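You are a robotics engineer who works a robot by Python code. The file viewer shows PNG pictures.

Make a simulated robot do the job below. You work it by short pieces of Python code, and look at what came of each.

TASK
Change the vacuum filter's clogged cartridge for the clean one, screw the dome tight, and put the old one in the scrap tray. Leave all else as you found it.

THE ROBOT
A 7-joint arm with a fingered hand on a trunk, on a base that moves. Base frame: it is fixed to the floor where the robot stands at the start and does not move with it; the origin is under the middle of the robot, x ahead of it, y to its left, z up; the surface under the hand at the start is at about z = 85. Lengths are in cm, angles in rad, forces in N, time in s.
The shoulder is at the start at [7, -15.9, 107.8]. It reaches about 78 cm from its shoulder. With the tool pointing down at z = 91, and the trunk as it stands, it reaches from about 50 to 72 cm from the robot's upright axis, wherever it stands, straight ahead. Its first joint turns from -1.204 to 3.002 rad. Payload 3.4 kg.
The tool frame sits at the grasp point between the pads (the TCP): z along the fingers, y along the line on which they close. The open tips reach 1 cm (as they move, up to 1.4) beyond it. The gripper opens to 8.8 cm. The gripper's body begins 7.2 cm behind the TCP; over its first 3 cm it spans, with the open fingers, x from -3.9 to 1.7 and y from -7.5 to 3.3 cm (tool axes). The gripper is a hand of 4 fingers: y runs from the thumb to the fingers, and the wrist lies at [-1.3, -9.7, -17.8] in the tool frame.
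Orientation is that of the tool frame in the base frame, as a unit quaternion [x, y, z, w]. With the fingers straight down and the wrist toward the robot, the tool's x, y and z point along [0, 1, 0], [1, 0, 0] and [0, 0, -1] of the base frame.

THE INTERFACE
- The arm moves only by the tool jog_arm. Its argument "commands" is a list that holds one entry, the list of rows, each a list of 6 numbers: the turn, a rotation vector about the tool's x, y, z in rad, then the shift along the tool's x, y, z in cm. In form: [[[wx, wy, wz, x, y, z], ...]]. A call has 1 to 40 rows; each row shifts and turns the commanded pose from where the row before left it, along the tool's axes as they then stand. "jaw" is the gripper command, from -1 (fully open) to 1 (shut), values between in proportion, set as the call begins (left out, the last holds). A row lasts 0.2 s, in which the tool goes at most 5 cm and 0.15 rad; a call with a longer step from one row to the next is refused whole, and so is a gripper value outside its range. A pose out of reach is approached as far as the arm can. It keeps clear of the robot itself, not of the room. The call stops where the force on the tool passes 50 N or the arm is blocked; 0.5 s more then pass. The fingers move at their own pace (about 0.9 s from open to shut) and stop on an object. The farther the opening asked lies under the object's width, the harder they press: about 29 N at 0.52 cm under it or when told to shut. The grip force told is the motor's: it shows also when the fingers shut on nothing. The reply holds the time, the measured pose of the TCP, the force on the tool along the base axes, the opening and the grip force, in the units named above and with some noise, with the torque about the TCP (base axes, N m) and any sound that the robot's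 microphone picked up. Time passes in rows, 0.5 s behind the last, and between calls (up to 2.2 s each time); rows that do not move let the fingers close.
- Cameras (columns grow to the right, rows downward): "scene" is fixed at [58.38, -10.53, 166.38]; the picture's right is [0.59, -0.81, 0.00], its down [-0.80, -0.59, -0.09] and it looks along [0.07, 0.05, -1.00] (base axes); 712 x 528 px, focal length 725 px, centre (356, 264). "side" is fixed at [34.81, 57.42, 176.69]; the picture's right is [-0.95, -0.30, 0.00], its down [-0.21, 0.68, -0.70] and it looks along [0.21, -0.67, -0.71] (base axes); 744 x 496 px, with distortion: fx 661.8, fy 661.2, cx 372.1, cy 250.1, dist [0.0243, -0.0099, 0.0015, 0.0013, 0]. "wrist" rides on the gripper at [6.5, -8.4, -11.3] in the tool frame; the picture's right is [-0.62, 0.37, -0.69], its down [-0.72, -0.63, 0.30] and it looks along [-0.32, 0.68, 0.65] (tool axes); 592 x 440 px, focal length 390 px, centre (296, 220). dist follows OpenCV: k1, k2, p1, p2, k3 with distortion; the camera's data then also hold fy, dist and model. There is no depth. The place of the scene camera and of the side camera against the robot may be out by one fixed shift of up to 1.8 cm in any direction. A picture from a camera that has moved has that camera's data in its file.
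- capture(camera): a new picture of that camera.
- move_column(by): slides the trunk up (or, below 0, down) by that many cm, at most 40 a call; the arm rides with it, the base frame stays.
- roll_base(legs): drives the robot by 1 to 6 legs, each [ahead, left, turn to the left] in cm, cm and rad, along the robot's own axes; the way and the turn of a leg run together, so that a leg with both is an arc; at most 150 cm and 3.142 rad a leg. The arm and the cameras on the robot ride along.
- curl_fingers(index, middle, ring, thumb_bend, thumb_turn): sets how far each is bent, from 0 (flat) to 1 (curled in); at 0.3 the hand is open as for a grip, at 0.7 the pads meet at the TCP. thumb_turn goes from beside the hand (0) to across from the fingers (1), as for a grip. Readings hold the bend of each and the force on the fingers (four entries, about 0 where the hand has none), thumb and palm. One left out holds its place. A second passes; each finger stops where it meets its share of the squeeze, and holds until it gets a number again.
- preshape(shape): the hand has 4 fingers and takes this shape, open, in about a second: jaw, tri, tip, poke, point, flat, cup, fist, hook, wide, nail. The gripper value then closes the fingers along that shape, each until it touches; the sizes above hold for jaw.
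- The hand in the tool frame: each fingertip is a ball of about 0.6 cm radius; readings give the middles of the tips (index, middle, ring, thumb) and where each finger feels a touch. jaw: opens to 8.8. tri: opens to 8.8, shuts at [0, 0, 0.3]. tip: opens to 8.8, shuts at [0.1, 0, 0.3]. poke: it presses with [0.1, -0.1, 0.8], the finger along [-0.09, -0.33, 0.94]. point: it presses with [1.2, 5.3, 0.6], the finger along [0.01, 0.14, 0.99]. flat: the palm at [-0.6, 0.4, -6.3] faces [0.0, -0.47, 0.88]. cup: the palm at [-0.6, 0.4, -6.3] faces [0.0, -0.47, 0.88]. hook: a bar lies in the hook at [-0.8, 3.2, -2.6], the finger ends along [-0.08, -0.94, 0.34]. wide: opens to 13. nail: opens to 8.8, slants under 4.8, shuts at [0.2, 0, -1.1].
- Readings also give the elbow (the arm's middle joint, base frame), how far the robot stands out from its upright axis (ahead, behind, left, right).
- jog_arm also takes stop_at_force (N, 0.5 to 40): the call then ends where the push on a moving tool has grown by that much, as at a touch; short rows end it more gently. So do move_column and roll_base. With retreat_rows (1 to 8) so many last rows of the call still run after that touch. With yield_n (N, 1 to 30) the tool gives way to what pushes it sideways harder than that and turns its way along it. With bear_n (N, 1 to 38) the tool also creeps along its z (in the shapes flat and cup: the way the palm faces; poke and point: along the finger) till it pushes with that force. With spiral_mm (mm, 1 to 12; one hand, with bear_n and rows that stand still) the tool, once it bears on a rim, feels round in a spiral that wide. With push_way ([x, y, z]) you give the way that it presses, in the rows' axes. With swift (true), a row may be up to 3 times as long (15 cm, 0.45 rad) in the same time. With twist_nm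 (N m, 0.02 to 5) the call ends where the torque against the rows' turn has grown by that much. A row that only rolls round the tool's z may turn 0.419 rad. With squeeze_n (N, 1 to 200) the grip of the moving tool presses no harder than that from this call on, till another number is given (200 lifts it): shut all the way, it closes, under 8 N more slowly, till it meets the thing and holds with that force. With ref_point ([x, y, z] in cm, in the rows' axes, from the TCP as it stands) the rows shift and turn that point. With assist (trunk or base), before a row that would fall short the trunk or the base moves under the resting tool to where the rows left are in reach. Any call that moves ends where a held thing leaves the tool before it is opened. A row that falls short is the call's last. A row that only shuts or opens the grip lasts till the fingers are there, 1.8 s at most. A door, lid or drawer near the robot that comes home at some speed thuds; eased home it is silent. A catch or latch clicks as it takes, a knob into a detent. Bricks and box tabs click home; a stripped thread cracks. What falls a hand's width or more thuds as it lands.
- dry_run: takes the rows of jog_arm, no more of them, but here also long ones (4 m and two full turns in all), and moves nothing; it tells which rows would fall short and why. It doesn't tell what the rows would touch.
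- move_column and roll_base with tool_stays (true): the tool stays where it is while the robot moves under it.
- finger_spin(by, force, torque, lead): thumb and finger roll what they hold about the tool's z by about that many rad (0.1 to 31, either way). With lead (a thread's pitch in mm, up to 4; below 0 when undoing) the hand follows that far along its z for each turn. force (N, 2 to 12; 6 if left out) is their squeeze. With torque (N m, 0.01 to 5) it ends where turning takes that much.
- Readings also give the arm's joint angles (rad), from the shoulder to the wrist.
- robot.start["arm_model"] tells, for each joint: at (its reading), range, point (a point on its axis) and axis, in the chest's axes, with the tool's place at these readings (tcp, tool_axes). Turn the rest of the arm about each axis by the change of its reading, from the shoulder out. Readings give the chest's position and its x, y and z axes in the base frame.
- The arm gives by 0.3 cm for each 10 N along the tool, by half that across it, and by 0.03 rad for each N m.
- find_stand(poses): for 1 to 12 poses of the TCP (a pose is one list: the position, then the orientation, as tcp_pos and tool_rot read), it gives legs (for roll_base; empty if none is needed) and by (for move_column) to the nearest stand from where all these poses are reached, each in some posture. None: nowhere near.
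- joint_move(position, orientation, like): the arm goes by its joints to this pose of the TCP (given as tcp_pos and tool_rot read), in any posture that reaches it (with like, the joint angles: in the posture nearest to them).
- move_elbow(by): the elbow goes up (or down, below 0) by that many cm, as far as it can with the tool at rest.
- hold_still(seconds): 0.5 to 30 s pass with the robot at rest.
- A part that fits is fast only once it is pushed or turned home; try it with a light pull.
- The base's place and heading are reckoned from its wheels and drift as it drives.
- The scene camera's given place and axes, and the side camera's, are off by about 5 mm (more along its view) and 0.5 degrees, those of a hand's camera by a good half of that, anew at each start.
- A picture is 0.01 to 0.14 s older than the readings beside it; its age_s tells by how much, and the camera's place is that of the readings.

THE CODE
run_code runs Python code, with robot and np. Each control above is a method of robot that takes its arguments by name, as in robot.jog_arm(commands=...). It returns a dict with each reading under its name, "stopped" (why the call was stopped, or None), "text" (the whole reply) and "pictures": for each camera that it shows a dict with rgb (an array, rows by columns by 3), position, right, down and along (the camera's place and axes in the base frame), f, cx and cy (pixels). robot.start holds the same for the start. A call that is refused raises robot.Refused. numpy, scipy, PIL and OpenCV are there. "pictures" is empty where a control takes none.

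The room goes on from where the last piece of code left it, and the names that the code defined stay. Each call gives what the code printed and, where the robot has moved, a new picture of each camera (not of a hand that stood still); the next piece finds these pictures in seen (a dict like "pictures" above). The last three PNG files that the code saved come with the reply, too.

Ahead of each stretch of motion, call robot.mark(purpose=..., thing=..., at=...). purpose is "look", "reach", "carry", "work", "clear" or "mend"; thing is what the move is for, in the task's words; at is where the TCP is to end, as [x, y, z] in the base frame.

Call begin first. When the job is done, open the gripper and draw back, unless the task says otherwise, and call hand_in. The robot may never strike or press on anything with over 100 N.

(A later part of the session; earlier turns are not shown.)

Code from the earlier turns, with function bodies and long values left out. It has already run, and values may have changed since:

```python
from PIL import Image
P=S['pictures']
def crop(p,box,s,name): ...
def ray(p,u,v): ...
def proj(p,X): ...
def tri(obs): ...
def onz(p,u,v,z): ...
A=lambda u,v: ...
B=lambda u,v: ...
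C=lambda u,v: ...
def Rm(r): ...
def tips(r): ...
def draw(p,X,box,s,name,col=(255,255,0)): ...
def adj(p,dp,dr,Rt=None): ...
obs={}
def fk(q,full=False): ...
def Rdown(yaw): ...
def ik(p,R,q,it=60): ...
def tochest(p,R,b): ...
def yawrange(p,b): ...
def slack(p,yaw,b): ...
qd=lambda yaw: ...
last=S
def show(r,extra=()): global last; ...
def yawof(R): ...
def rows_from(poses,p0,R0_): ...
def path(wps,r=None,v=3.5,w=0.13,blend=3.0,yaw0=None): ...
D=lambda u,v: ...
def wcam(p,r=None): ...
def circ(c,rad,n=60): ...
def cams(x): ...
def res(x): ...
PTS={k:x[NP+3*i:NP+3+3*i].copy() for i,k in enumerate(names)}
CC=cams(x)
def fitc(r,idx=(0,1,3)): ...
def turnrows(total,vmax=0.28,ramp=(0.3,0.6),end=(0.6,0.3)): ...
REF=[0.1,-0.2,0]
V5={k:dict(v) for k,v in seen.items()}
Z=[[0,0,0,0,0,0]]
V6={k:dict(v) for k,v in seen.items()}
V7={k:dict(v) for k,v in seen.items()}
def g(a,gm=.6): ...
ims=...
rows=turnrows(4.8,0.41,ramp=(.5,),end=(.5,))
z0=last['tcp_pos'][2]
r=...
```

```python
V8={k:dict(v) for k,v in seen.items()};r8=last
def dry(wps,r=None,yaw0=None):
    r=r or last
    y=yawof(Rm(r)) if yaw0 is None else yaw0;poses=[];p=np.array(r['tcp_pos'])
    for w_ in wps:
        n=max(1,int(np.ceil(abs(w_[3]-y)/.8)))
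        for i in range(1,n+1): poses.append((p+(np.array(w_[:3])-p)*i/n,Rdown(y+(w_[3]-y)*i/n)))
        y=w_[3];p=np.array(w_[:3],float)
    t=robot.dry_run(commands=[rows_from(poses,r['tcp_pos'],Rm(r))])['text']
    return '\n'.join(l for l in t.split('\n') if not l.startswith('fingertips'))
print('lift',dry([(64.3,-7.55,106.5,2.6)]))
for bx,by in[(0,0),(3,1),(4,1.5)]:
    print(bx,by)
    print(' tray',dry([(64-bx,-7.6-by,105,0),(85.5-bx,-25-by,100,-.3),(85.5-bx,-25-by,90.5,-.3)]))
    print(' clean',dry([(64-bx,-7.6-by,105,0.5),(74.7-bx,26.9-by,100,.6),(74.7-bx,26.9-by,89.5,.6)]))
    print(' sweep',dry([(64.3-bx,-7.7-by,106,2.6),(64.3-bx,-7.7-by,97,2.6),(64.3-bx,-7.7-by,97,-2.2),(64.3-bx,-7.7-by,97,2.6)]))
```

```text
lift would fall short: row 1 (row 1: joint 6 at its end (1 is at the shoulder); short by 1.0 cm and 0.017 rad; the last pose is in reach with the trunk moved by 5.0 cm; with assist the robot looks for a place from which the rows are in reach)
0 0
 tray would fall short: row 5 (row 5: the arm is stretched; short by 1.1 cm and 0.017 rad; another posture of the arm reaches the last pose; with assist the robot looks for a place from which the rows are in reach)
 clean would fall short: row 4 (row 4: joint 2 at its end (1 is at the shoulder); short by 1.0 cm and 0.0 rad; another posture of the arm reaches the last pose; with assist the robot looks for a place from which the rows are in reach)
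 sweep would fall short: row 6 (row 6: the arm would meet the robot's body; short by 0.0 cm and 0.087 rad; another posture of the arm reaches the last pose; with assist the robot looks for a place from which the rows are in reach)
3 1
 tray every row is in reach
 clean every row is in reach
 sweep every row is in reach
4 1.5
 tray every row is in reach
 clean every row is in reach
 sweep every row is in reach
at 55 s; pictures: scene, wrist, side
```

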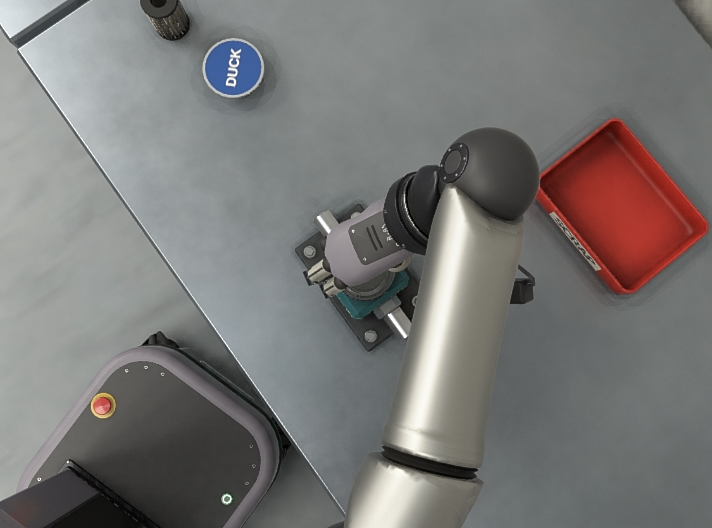

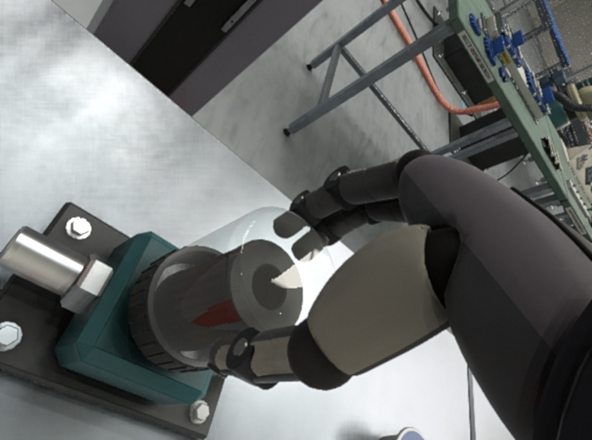

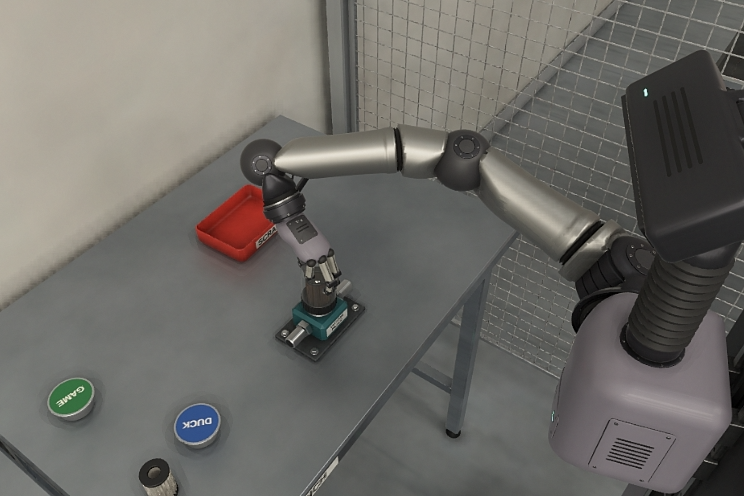

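```python
robot.mark(purpose='carry',thing='dome',at=[68,7,92])
p=last['tcp_pos']
rows=path([(p[0],p[1],100.5,2.6),(p[0]+.12,p[1],106.5,1.8)],v=1.5,blend=1)
t=robot.dry_run(commands=[rows])['text'];print(t)
assert t.startswith('every')
r=show(robot.jog_arm(commands=[rows],stop_at_force=7),('finger forces','fingertips','touch','joint angles'))
```

```text
every row is in reach
fingertips at the last pose, as now bent (base frame): [[62.9, -4.6, 106.1], [64.3, -4.4, 106.2], [66.4, -7.2, 112.0], [64.9, -10.6, 106.2]]
t 60.0 stop None tcp [64.24, -7.63, 106.5] yaw 1.801 zaxis [-0.003 -0.008 -1.   ] F [0.3, -0.3, -0.5] M [0.0, 0.02, -0.01] gap 4.15 grip 29.2
   finger forces [15.2, 11.6, 0.0, 0.1, 28.5, 0.0]
   fingertips [[0.87, 3.03, 0.43], [-0.82, 2.9, 0.35], [-2.1, -0.42, -5.46], [0.13, -3.29, 0.33]]
   touch [[0.89, 2.8, 0.39], [-0.61, 2.75, 0.3], None, [0.09, -2.98, 0.29]]
   joint angles [2.173, 0.651, 1.084, 1.157, -0.482, -1.552, -1.356]
at 60 s; pictures: scene, wrist, side
```

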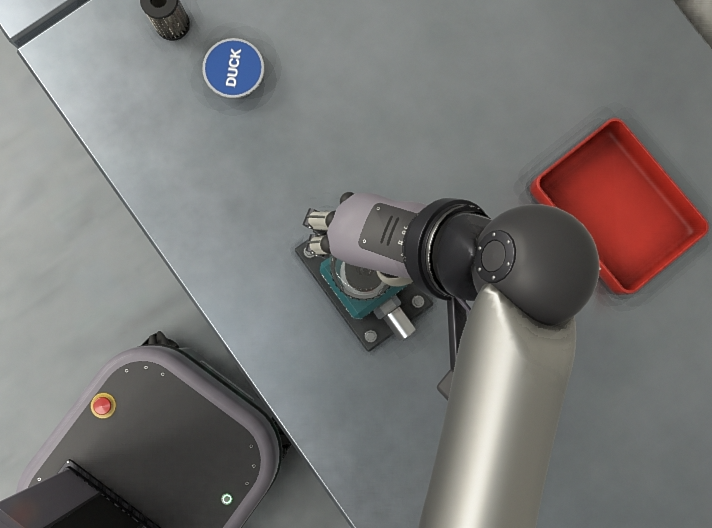

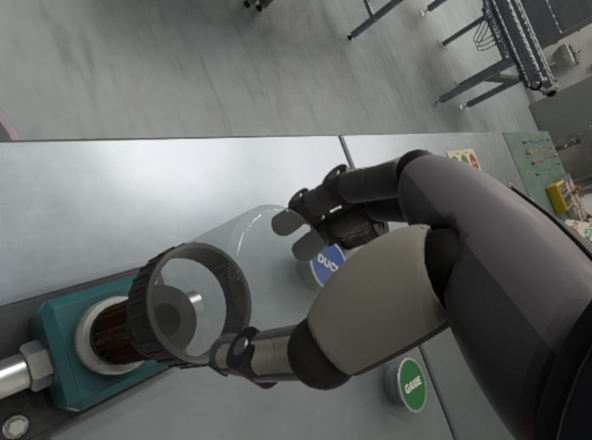

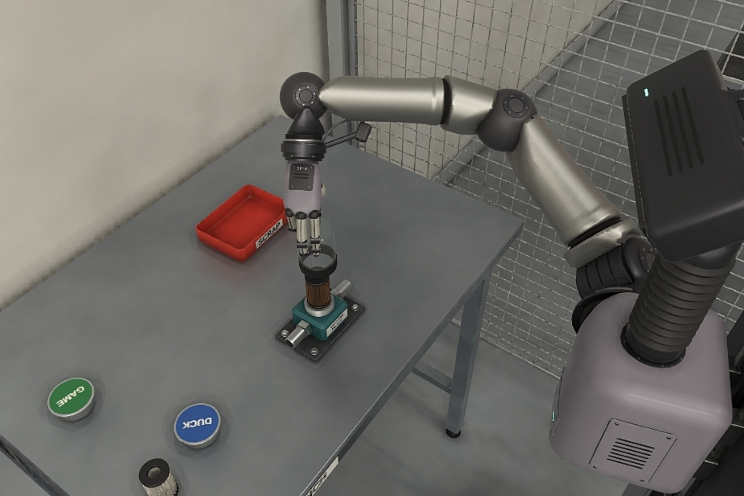

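```python
V9={k:dict(v) for k,v in seen.items()};r9=last
r=show(robot.roll_base(legs=[[4,1.5,0]]),('robot x, y, heading',))
assert r['stopped'] is None
rows=path([(67,7.5,104,1.1),(67,7.5,93.3,1.0)],v=3.5,blend=5)
t=robot.dry_run(commands=[rows])['text'];print(t)
assert t.startswith('every')
r=show(robot.jog_arm(commands=[rows]),('finger forces','fingertips'))
Vw=robot.capture(camera='wrist')['pictures']['wrist'];rVw=r
r=show(robot.jog_arm(commands=[[[0,0,0,0,0,.3]]*8],stop_at_force=2.5),('finger forces','fingertips'))
print(r['text'])
```

```text
t 61.6 stop None tcp [68.24, -5.97, 106.46] yaw 1.801 zaxis [-0.003 -0.006 -1.   ] F [0.6, -1.1, -2.1] M [-0.04, -0.01, -0.01] gap 4.16 grip 28.7
   robot x, y, heading [16.75, 6.39, -0.002]
every row is in reach
fingertips at the last pose, as now bent (base frame): [[68.1, 10.3, 92.9], [69.4, 9.4, 93.0], [68.7, 5.9, 98.8], [65.2, 4.7, 93.0]]
t 64.0 stop None tcp [67.11, 7.32, 93.13] yaw 0.999 zaxis [-0.002 -0.006 -1.   ] F [0.4, -0.3, -0.5] M [-0.02, 0.03, 0.0] gap 4.14 grip 28.6
   finger forces [14.9, 12.4, 0.0, 0.0, 27.8, 0.0]
   fingertips [[0.81, 3.16, 0.39], [-0.82, 2.9, 0.35], [-2.1, -0.42, -5.46], [-0.01, -3.3, 0.14]]
t 66.1 stop stopped in row 8: the force on the tool changed by as much as was asked; the commanded pose now lies on the row's line, as far along as the tool got tcp [67.15, 7.46, 91.65] yaw 1.003 zaxis [-0.    -0.008 -1.   ] F [0.8, 0.1, 0.3] M [0.08, 0.01, -0.04] gap 4.09 grip 28.7
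   finger forces [14.7, 16.2, 0.0, 0.0, 29.7, 0.0]
   fingertips [[0.77, 3.03, 0.27], [-0.71, 2.98, 0.36], [-2.1, -0.42, -5.46], [-0.15, -3.32, 0.24]]
t: 66.1
tcp_pos: [67.15, 7.46, 91.65]
tool_rot: [0.28, 0.96, -0.004, 0.001]
ft_force: [0.8, 0.1, 0.3]
ft_torque: [0.08, 0.01, -0.04]
finger_gap: 4.09
grasp_force: 28.7
shape: tri
bend: [0.48, 0.49, 1.0, 0.6, 1.0]
finger forces: [14.7, 16.2, 0.0, 0.0, 29.7, 0.0]
fingertips: [[0.77, 3.03, 0.27], [-0.71, 2.98, 0.36], [-2.1, -0.42, -5.46], [-0.15, -3.32, 0.24]]
touch: [[0.79, 2.66, 0.32], [-0.49, 2.67, 0.29], -, [-0.21, -3.05, 0.24]]
joint angles: [2.318, 0.428, 0.665, 1.812, -0.721, -0.374, -0.302]
elbow: [44.8, -19.23, 123.85]
joints allow a turn about the tool's z of: [0.698, -2.618]
trunk travel left (down, up): [-69.9, 14.1]
robot x, y, heading: [16.76, 6.39, -0.002]
stands out: [54.9, 25.0, 25.3, 33.2]
chest position: [16.96, 6.46, 107.73]
chest axes: [[1.0, 0.0006, -0.0007], [-0.0006, 1.0, 0.0009], [0.0007, -0.0009, 1.0]]
stopped in row 8: the force on the tool changed by as much as was asked; the commanded pose now lies on the row's line, as far along as the tool got
at 66 s; pictures: scene, wrist, side
```

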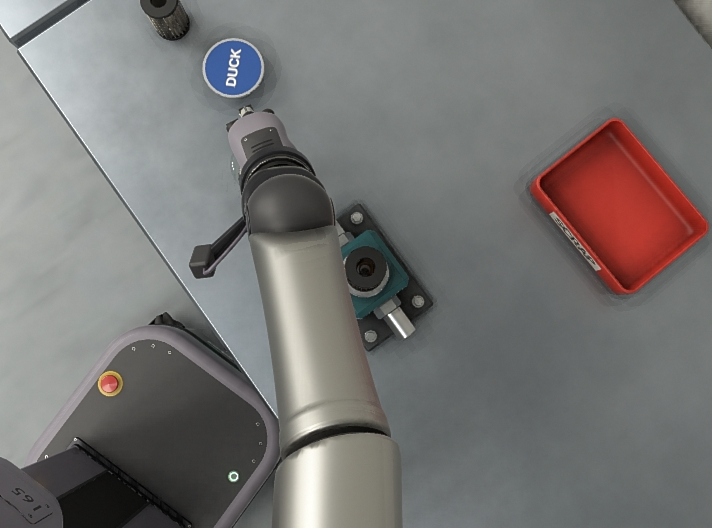

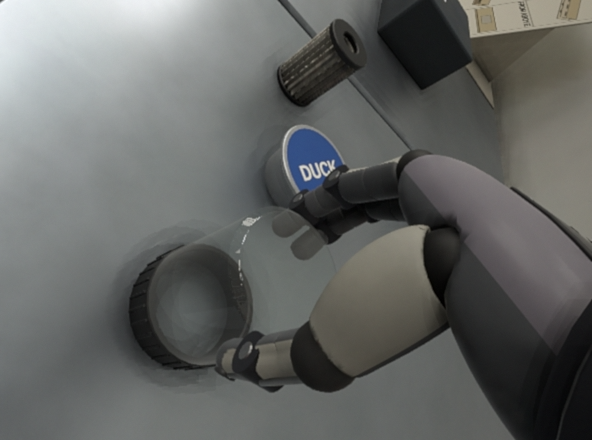

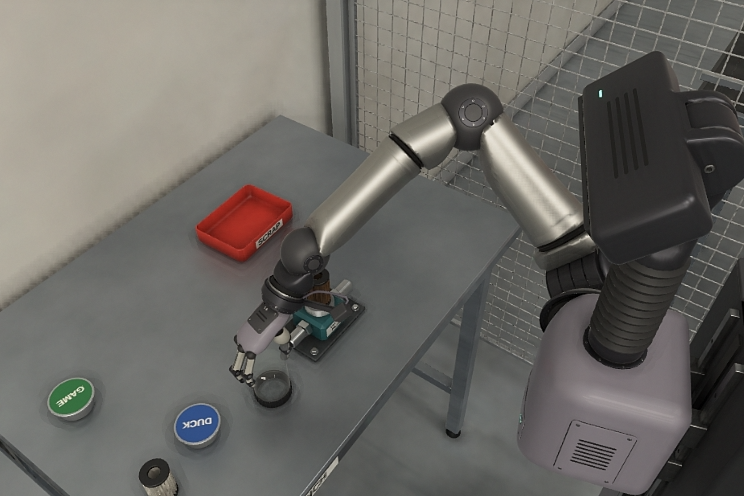

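```python
V10={k:dict(v) for k,v in seen.items()};r10=last
DomeSet=np.array(last['tcp_pos'])
robot.mark(purpose='clear',thing='dome',at=[67.1,7.4,99])
r=show(robot.jog_arm(commands=[Z],jaw=-0.85),('finger forces',))
robot.mark(purpose='reach',thing='clogged cartridge',at=[64.3,-7.8,96])
p=last['tcp_pos']
rows=path([(p[0],p[1],101.5,0.95),(64.3,-7.8,101.0,0.15)],v=3.5,blend=4)
t=robot.dry_run(commands=[rows])['text'];print(t)
assert t.startswith('every')
r=show(robot.jog_arm(commands=[rows]),('finger forces','joint angles'))
```

```text
t 67.8 stop None tcp [67.16, 7.45, 91.65] yaw 1.003 zaxis [-0.    -0.008 -1.   ] F [-0.5, 0.1, 0.1] M [-0.01, 0.03, 0.01] gap 8.12 grip 0.1
   finger forces [0.1, 0.0, 0.0, 0.0, 0.0, 0.0]
every row is in reach
fingertips at the last pose, as now bent (base frame): [[68.7, -6.5, 100.6], [69.0, -7.9, 100.5], [63.9, -10.1, 105.5], [59.6, -8.6, 100.6]]
t 70.9 stop None tcp [64.15, -7.87, 100.88] yaw 0.150 zaxis [ 0.001  0.002 -1.   ] F [-0.1, -1.1, -0.2] M [-0.03, 0.01, 0.01] gap 8.12 grip 0.0
   finger forces [0.1, 0.0, 0.0, 0.0, 0.0, 0.0]
   joint angles [2.958, 0.513, 0.243, 2.131, -1.143, -0.482, 0.77]
at 71 s; pictures: scene, wrist, side
```

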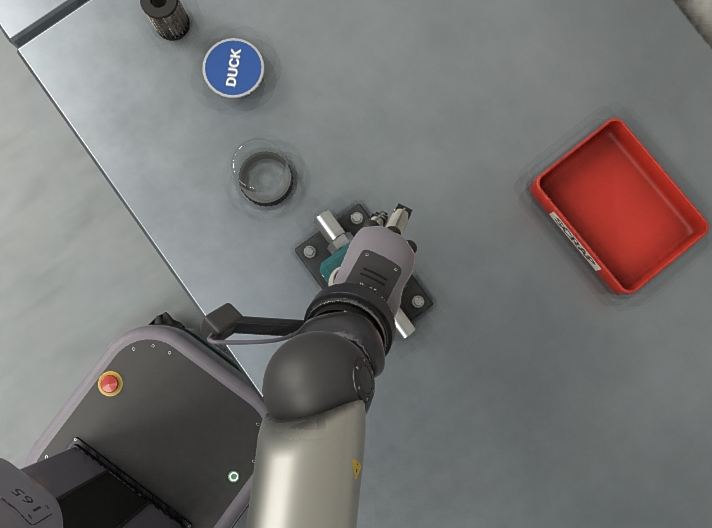

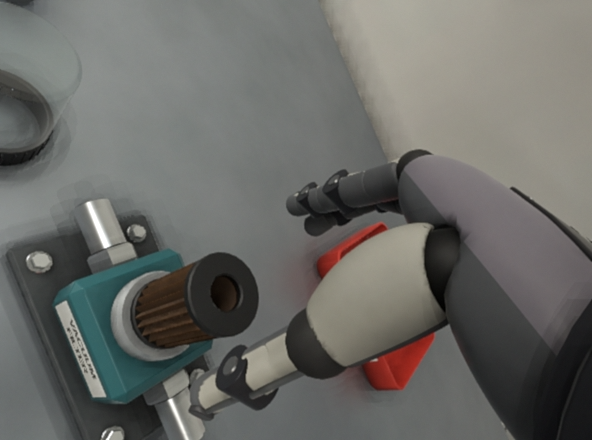

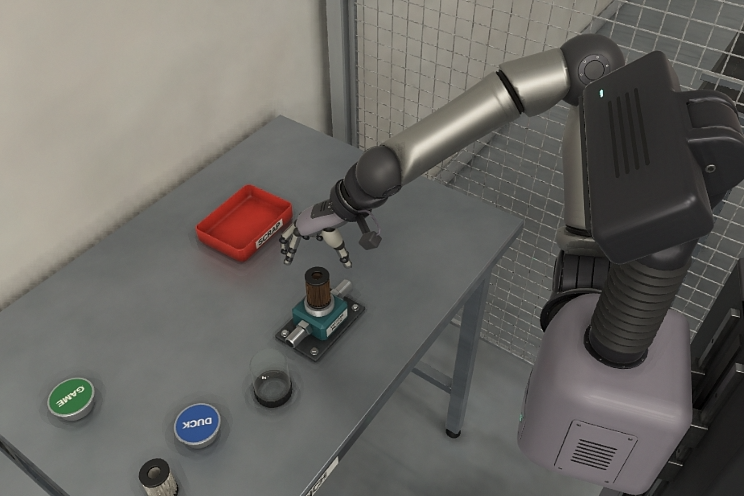

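```python
V11={k:dict(v) for k,v in seen.items()};r11=last
pc=wcam(V11['wrist'])
ct=PTS['cart top']
X=np.r_[circ(ct,1.95),circ([*ct[:2],91.0],2.55),[ct],[PTS[k] for k in PTS if k.startswith('bolt')]]
draw(pc,X,(0,190,280,440),4,'a.png')
crop(V10['wrist'],(260,0,390,130),7,'b.png')
crop(V10['scene'],(335,235,400,300),12,'c.png')
print(onz(pc,224.5,293.5,97.43))
```

```text
[64.156 -7.835 97.43 ]
at 71 s; pictures: a.png, b.png, c.png
```

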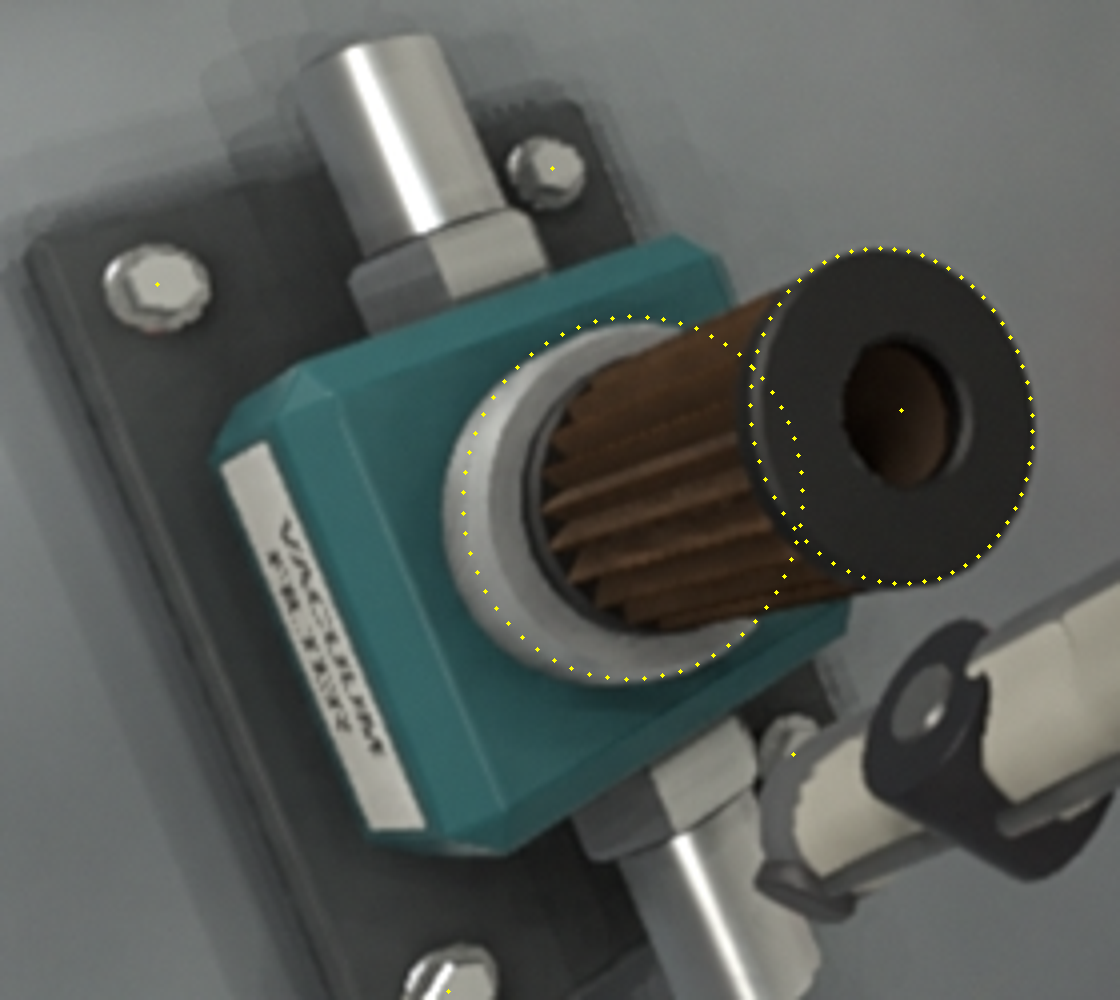

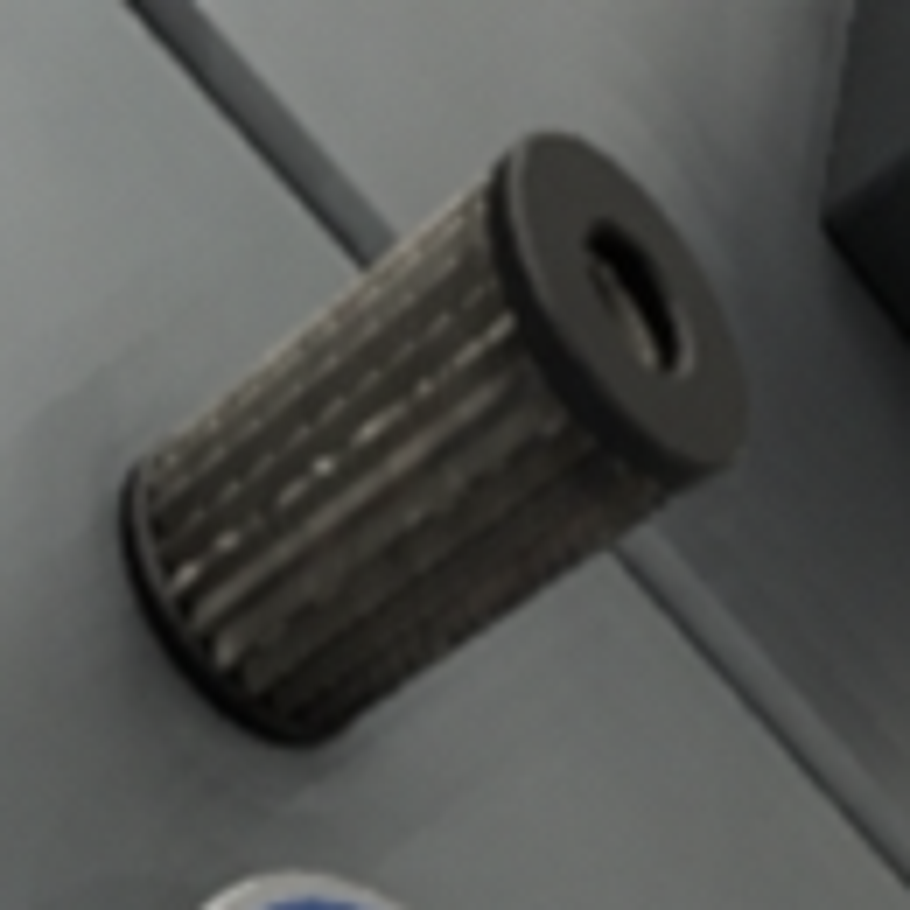

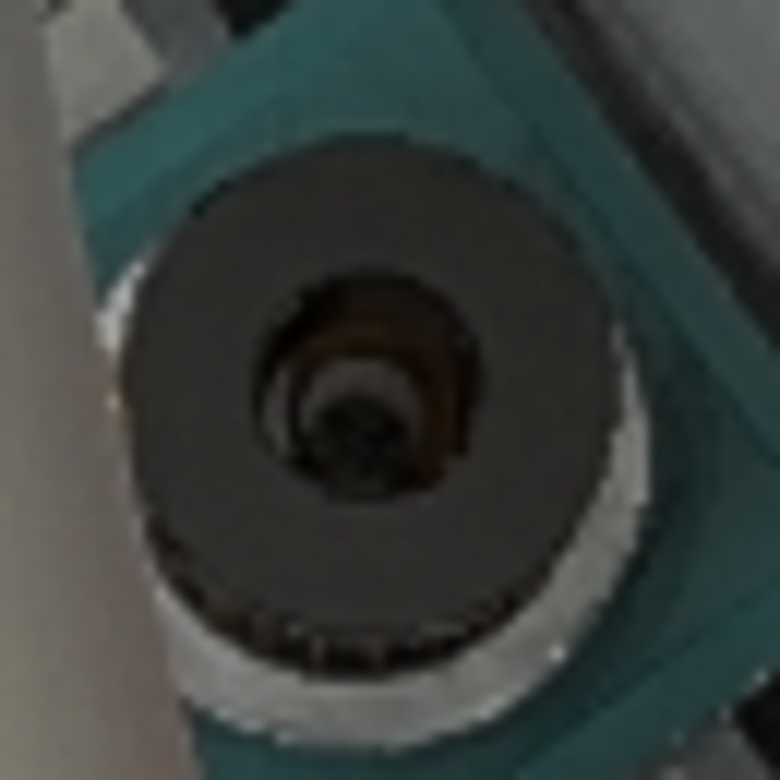

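```python
rows=path([(64.27,-7.83,96.1,0.15)],v=1.8)
r=show(robot.jog_arm(commands=[rows],jaw=-0.4),('finger forces',))
V12w=robot.capture(camera='wrist')['pictures']['wrist'];r12=r
r=show(robot.jog_arm(commands=[Z],jaw=1,squeeze_n=15),('finger forces','fingertips','touch'))
print(fitc(r))
```

```text
t 72.5 stop None tcp [64.31, -7.68, 96.11] yaw 0.150 zaxis [-0.     0.003 -1.   ] F [-0.1, -0.4, -0.2] M [-0.03, 0.0, 0.01] gap 6.16 grip 0.2
   finger forces [0.0, 0.1, 0.0, 0.0, 0.0, 0.1]
t 74.1 stop None tcp [64.33, -7.68, 96.14] yaw 0.150 zaxis [ 0.001  0.002 -1.   ] F [1.1, 0.0, 0.1] M [0.0, 0.02, 0.01] gap 3.18 grip 10.3
   finger forces [2.5, 3.0, 0.0, 0.0, 5.2, 0.1]
   fingertips [[0.75, 2.11, 0.4], [-0.63, 2.1, 0.34], [-2.06, -0.63, -4.7], [0.0, -2.5, 0.34]]
   touch [[0.65, 1.64, 0.41], [-0.51, 1.77, 0.41], None, [0.21, -1.91, 0.29]]
(array([ 0.076, -0.146]), np.float64(2.3548299916503703))
at 74 s; pictures: scene, wrist, side
```

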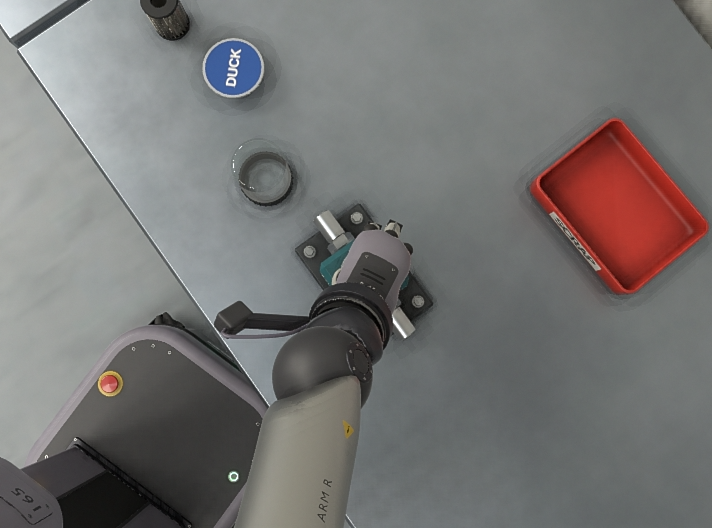

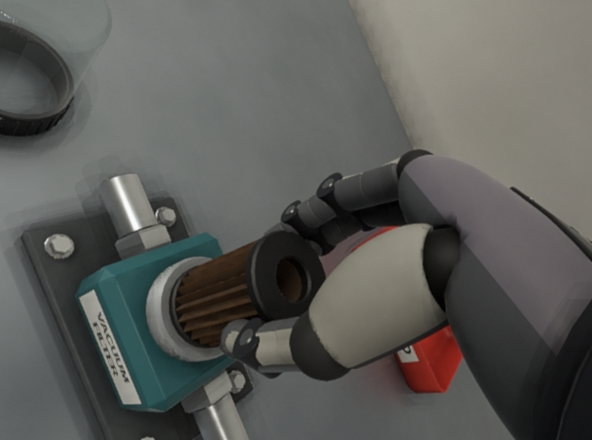

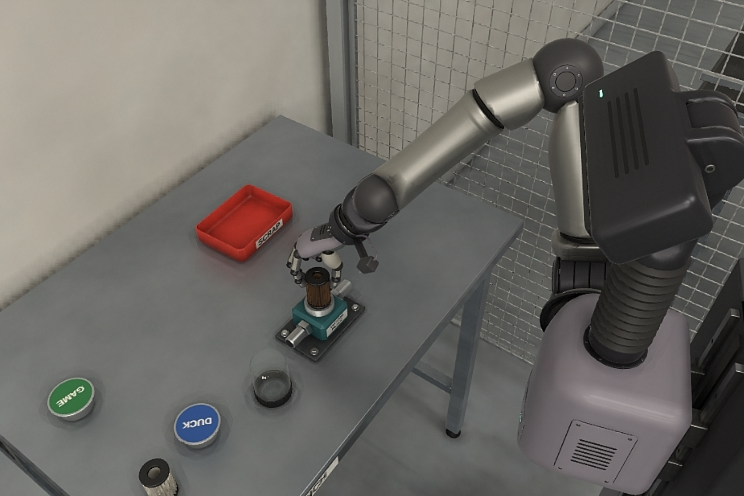

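```python
V13={k:dict(v) for k,v in seen.items()};r13=last
robot.mark(purpose='carry',thing='clogged cartridge',at=[86,-25.5,90.5])
p=last['tcp_pos']
rows=path([(p[0],p[1],102.5,0.15)],v=1.0)
t=robot.dry_run(commands=[rows])['text'];print(t)
assert t.startswith('every')
r=show(robot.jog_arm(commands=[rows],stop_at_force=12),('finger forces','fingertips','touch','joint angles'))
```

```text
every row is in reach
fingertips at the last pose, as now bent (base frame): [[66.3, -6.9, 102.0], [66.5, -8.3, 102.0], [64.1, -10.0, 107.1], [61.9, -8.2, 102.1]]
t 77.2 stop None tcp [64.23, -8.0, 102.37] yaw 0.150 zaxis [ 0.001  0.002 -1.   ] F [0.5, 0.8, -0.5] M [-0.02, -0.03, -0.03] gap 2.93 grip 14.6
   finger forces [8.1, 6.8, 0.0, 0.0, 14.4, 0.0]
   fingertips [[0.68, 1.96, 0.35], [-0.84, 2.02, 0.32], [-2.05, -0.35, -5.39], [-0.03, -2.33, 0.21]]
   touch [[0.6, 1.68, 0.28], [-0.54, 1.65, 0.34], None, [0.03, -2.02, 0.22]]
   joint angles [2.964, 0.559, 0.288, 2.103, -1.131, -0.555, 0.742]
at 77 s; pictures: scene, wrist, side
```

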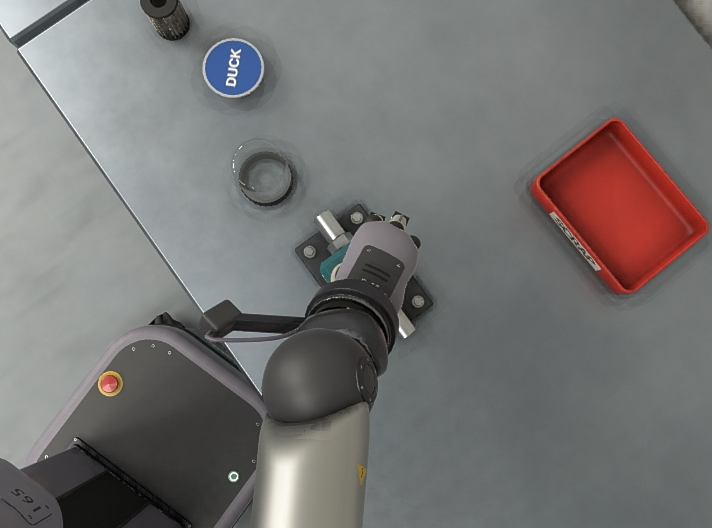

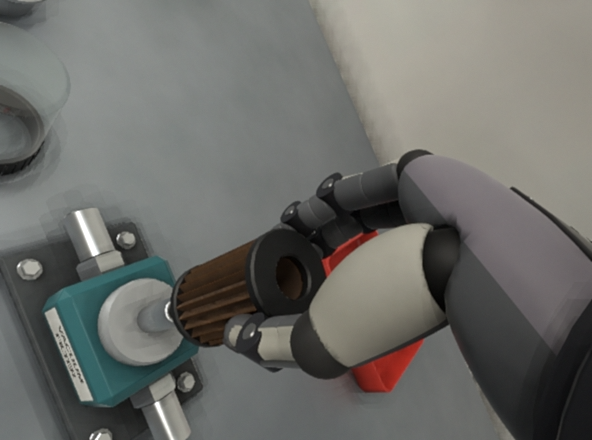

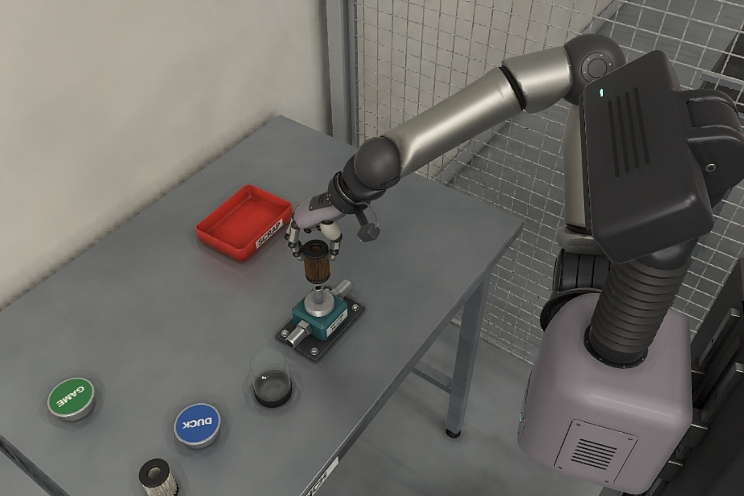

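```python
V14={k:dict(v) for k,v in seen.items()};r14=last
rows=path([(85.6,-25.4,99,-0.25),(85.6,-25.4,91.6,-0.25)],v=4,blend=4)
t=robot.dry_run(commands=[rows+[[0,0,0,0,0,2.4]]])['text'];print(t)
assert t.startswith('every')
r=show(robot.jog_arm(commands=[rows]),('finger forces','joint angles'))
assert r['stopped'] is None
r=show(robot.jog_arm(commands=[[[0,0,0,0,0,.3]]*8],stop_at_force=2.5),('finger forces','fingertips'))
```

```text
every row is in reach
fingertips at the last pose, as now bent (base frame): [[87.7, -25.2, 88.8], [87.4, -26.6, 88.8], [84.8, -27.3, 94.7], [83.4, -24.8, 89.0]]
t 80.7 stop None tcp [85.46, -25.6, 91.46] yaw -0.251 zaxis [-0.001  0.004 -1.   ] F [-0.7, 0.3, -0.6] M [-0.02, 0.0, 0.01] gap 2.87 grip 15.0
   finger forces [8.3, 7.8, 0.0, 0.0, 14.3, 0.1]
   joint angles [2.037, 0.524, 0.454, 0.906, -0.916, -0.634, 0.391]
t 82.6 stop stopped in row 7: the force on the tool changed by as much as was asked; the commanded pose now lies on the row's line, as far along as the tool got tcp [85.7, -25.33, 90.36] yaw -0.251 zaxis [-0.001  0.004 -1.   ] F [-0.8, -0.3, 0.7] M [0.03, 0.0, 0.0] gap 2.91 grip 14.1
   finger forces [8.8, 7.8, 0.0, 0.0, 14.4, 0.1]
   fingertips [[0.66, 1.98, 0.26], [-0.77, 2.03, 0.28], [-2.05, -0.35, -5.39], [-0.03, -2.33, 0.21]]
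at 83 s; pictures: scene, wrist, side
```

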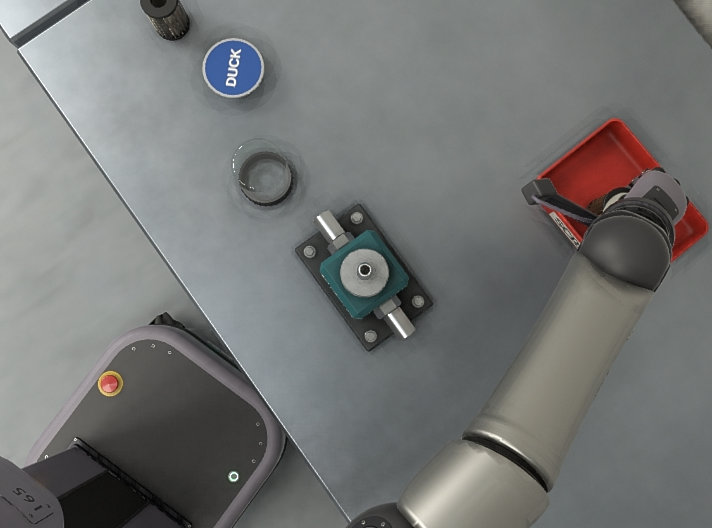

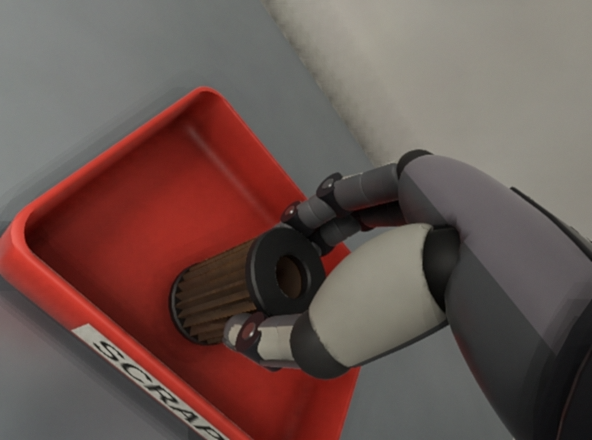

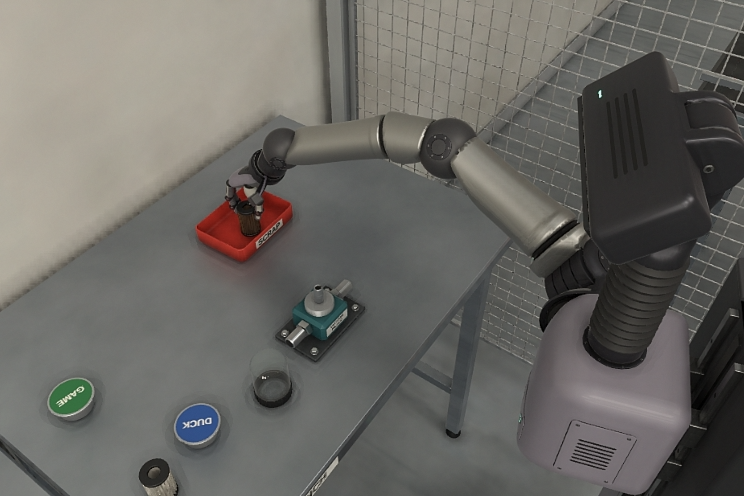

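```python
V15={k:dict(v) for k,v in seen.items()};r15=last
crop(V15['scene'],(335,240,395,300),14,'a.png')
crop(V15['side'],(295,275,345,325),16,'b.png')
w10=wcam(V10['wrist'],r10)
Cn,e=tri([(w10,351,42.4),(CC['sc'],*obs['clean top'][0][1:]),(CC['sd'],*obs['clean top'][1][1:])]);print(Cn,e)
robot.mark(purpose='clear',thing='clogged cartridge',at=[85.6,-25.4,96])
r=show(robot.jog_arm(commands=[Z],jaw=-0.4),('finger forces',))
robot.mark(purpose='reach',thing='clean cartridge',at=[float(Cn[0]),float(Cn[1]),89.9])
p=last['tcp_pos']
rows=path([(p[0],p[1],97,-0.25),(Cn[0]+.1,Cn[1]+.05,97.5,0.55),(Cn[0]+.1,Cn[1]+.05,94.5,0.55)],v=4.5,blend=3)
t=robot.dry_run(commands=[rows+[[0,0,0,0,0,4.8]]])['text'];print(len(rows),t)
assert t.startswith('every')
r=show(robot.jog_arm(commands=[rows]),('finger forces','joint angles'))
```

```text
[74.725 26.839 91.2  ] [0.07, 0.03, 0.05]
t 83.8 stop None tcp [85.58, -25.36, 90.22] yaw -0.251 zaxis [-0.001  0.004 -1.   ] F [-0.1, -0.1, 0.3] M [-0.01, -0.05, 0.03] gap 6.24 grip 0.0
   finger forces [0.0, 0.0, 0.1, 0.1, 0.0, 0.0]
16 every row is in reach
fingertips at the last pose, as now bent (base frame): [[77.6, 29.5, 89.1], [78.4, 28.2, 89.1], [75.6, 24.8, 94.3], [71.8, 25.0, 89.2]]
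t 88.2 stop None tcp [75.04, 26.99, 94.26] yaw 0.549 zaxis [-0.    -0.004 -1.   ] F [-0.3, 1.2, 0.5] M [0.03, 0.04, -0.04] gap 6.28 grip 0.0
   finger forces [0.0, 0.1, 0.1, 0.0, 0.1, 0.1]
   joint angles [2.103, -0.281, 0.78, 0.984, -0.88, -0.644, 0.504]
at 88 s; pictures: scene, wrist, side, a.png, b.png
```

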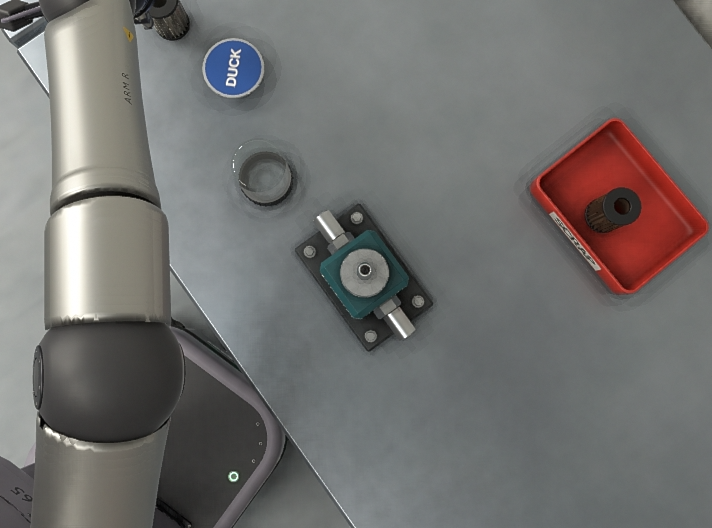

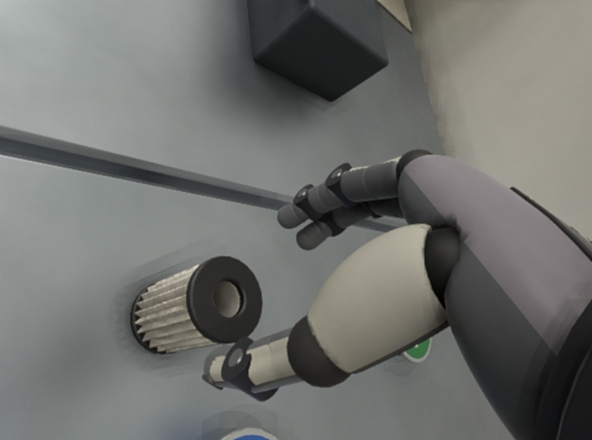

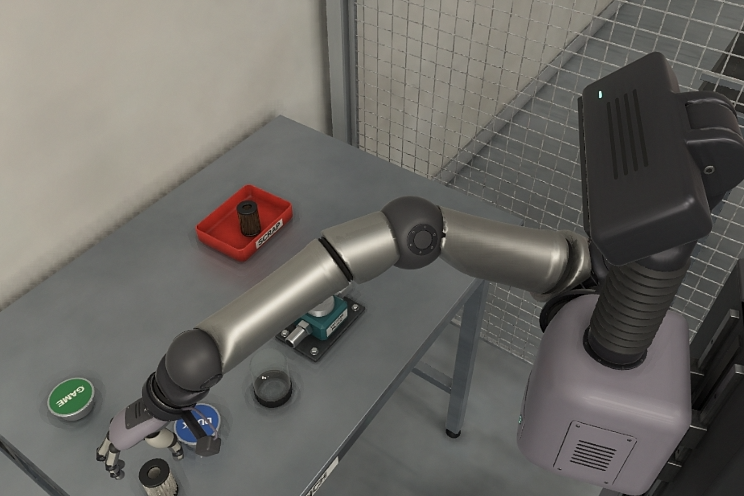

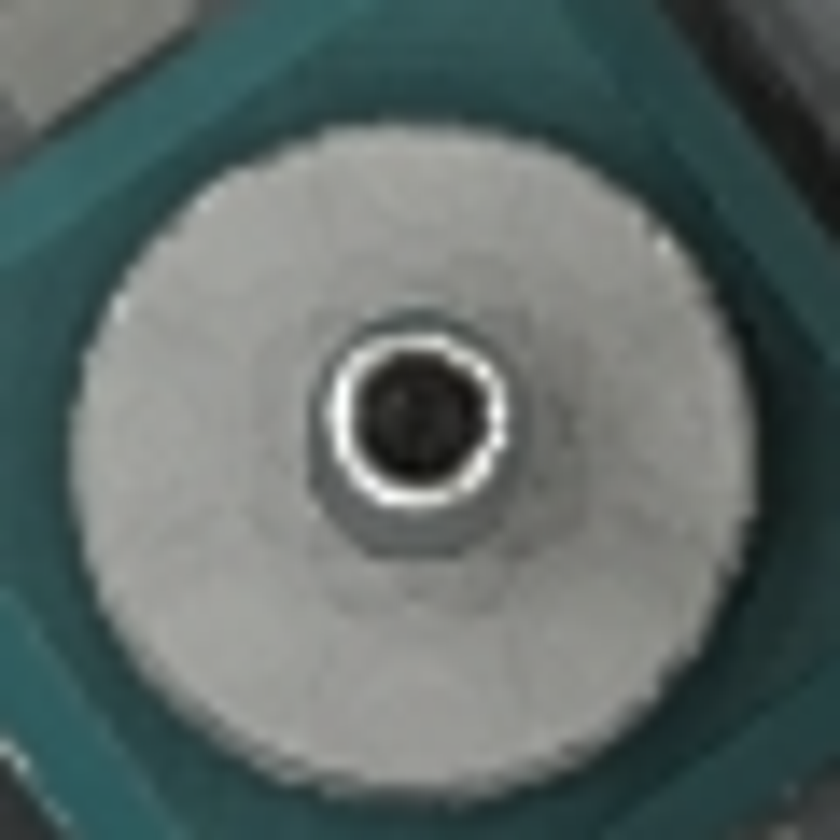

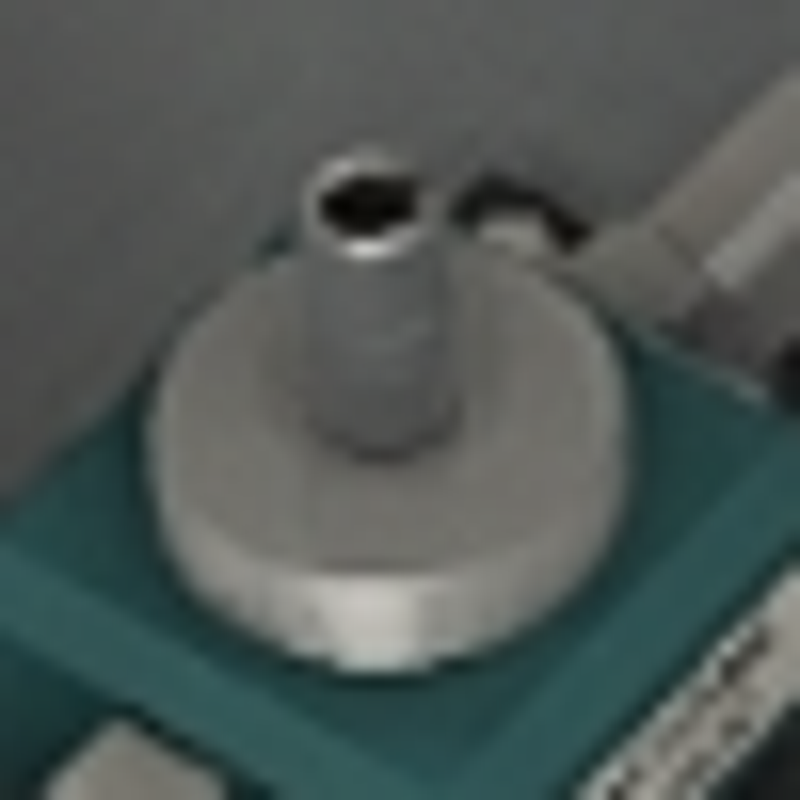

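```python
V16={k:dict(v) for k,v in seen.items()};r16=last
print('tube top',tri([(CC['sc'],335+418/14,240+418/14),(CC['sd'],295+368/16,275+203/16)]))
print('neck top',tri([(CC['sc'],335+413/14,240+455/14),(CC['sd'],295+385/16,275+408/16)]))
pc=wcam(V16['wrist'])
X=np.r_[circ(Cn,1.95),circ([*Cn[:2],85.1],1.95),[Cn]]
draw(pc,X,(110,230,290,380),6,'a.png')
```

```text
tube top (array([64.191, -7.841, 94.433]), [0.0, 0.0])
neck top (array([64.19 , -7.853, 91.185]), [0.0, 0.0])
at 88 s; pictures: a.png
```

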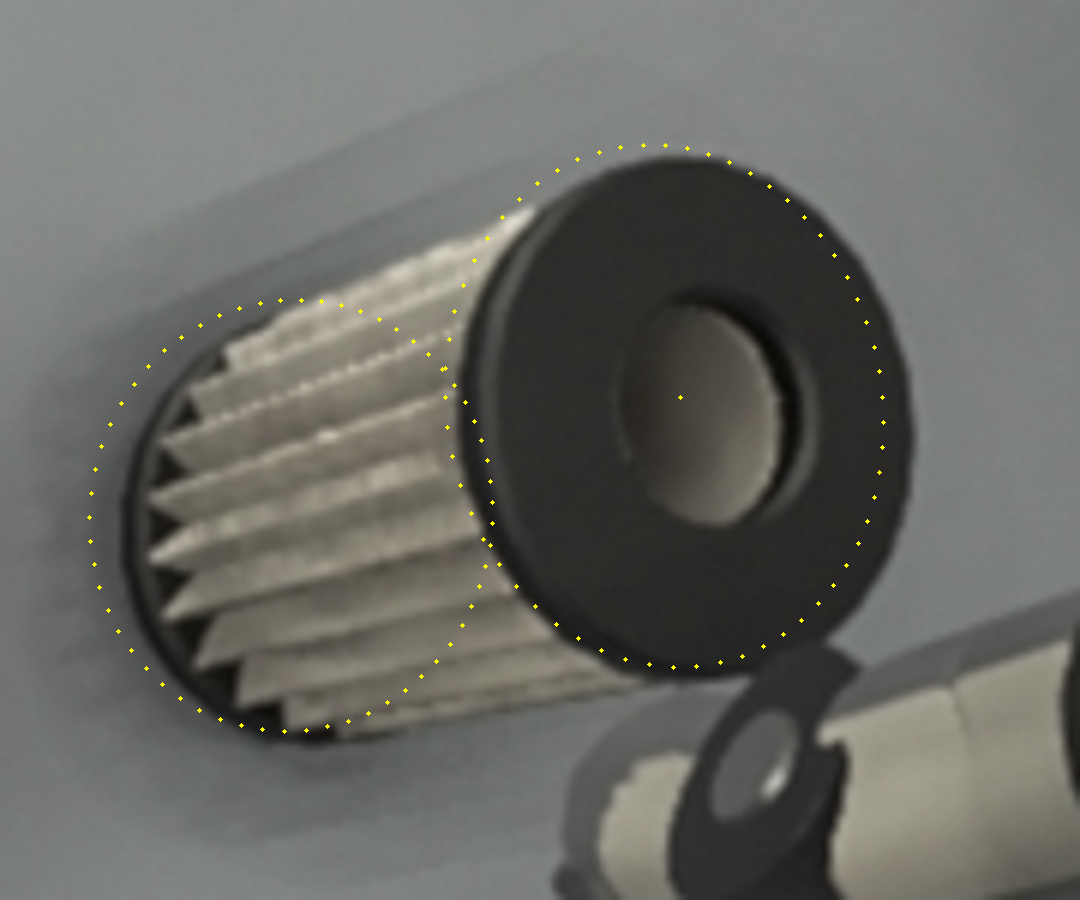

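```python
Cn2=onz(pc,110+715/6,230+408/6,91.27);print(Cn2)
tgt=Cn2-Rdown(.55)@np.array([0,-.15,-1.32])
rows=path([(*tgt,0.55)],v=1.8)
r=show(robot.jog_arm(commands=[rows]),('finger forces',))
V17w=robot.capture(camera='wrist')['pictures']['wrist'];r17=r
def side_by(ps,box,s,name,gm=.7):
    ims=[np.array(Image.fromarray(p['rgb']).crop(box).resize((int((box[2]-box[0])*s),int((box[3]-box[1])*s)),Image.BICUBIC)) for p in ps]
    Image.fromarray(g(np.hstack(ims),gm)).save(name)
r=show(robot.jog_arm(commands=[Z],jaw=1,squeeze_n=15),('finger forces','fingertips','touch'))
print(fitc(r))
V18w=robot.capture(camera='wrist')['pictures']['wrist'];r18=r
side_by([V12w,V17w],(150,190,350,380),4,'a.png')
side_by([V13['wrist'],V18w],(150,190,350,380),4,'b.png')
```

```text
[74.943 26.668 91.27 ]
t 89.6 stop None tcp [74.94, 26.81, 89.85] yaw 0.549 zaxis [-0.    -0.004 -1.   ] F [-0.7, 0.1, -1.0] M [0.0, 0.03, -0.01] gap 6.28 grip 0.1
   finger forces [0.0, 0.0, 0.1, 0.0, 0.0, 0.1]
t 91.4 stop None tcp [74.89, 26.82, 89.9] yaw 0.549 zaxis [-0.    -0.004 -1.   ] F [0.3, 0.4, 0.2] M [0.0, 0.01, 0.01] gap 3.11 grip 10.3
   finger forces [3.2, 6.0, 0.0, 0.0, 9.0, 0.0]
   fingertips [[0.73, 1.94, 0.27], [-0.7, 1.8, 0.31], [-2.08, -0.48, -4.9], [0.14, -2.57, 0.33]]
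   touch [[0.53, 1.69, 0.25], [-0.61, 1.58, 0.28], None, [-0.01, -2.22, 0.28]]
(array([ 0.226, -0.288]), np.float64(2.283938606299878))
at 91 s; pictures: scene, wrist, side, a.png, b.png
```

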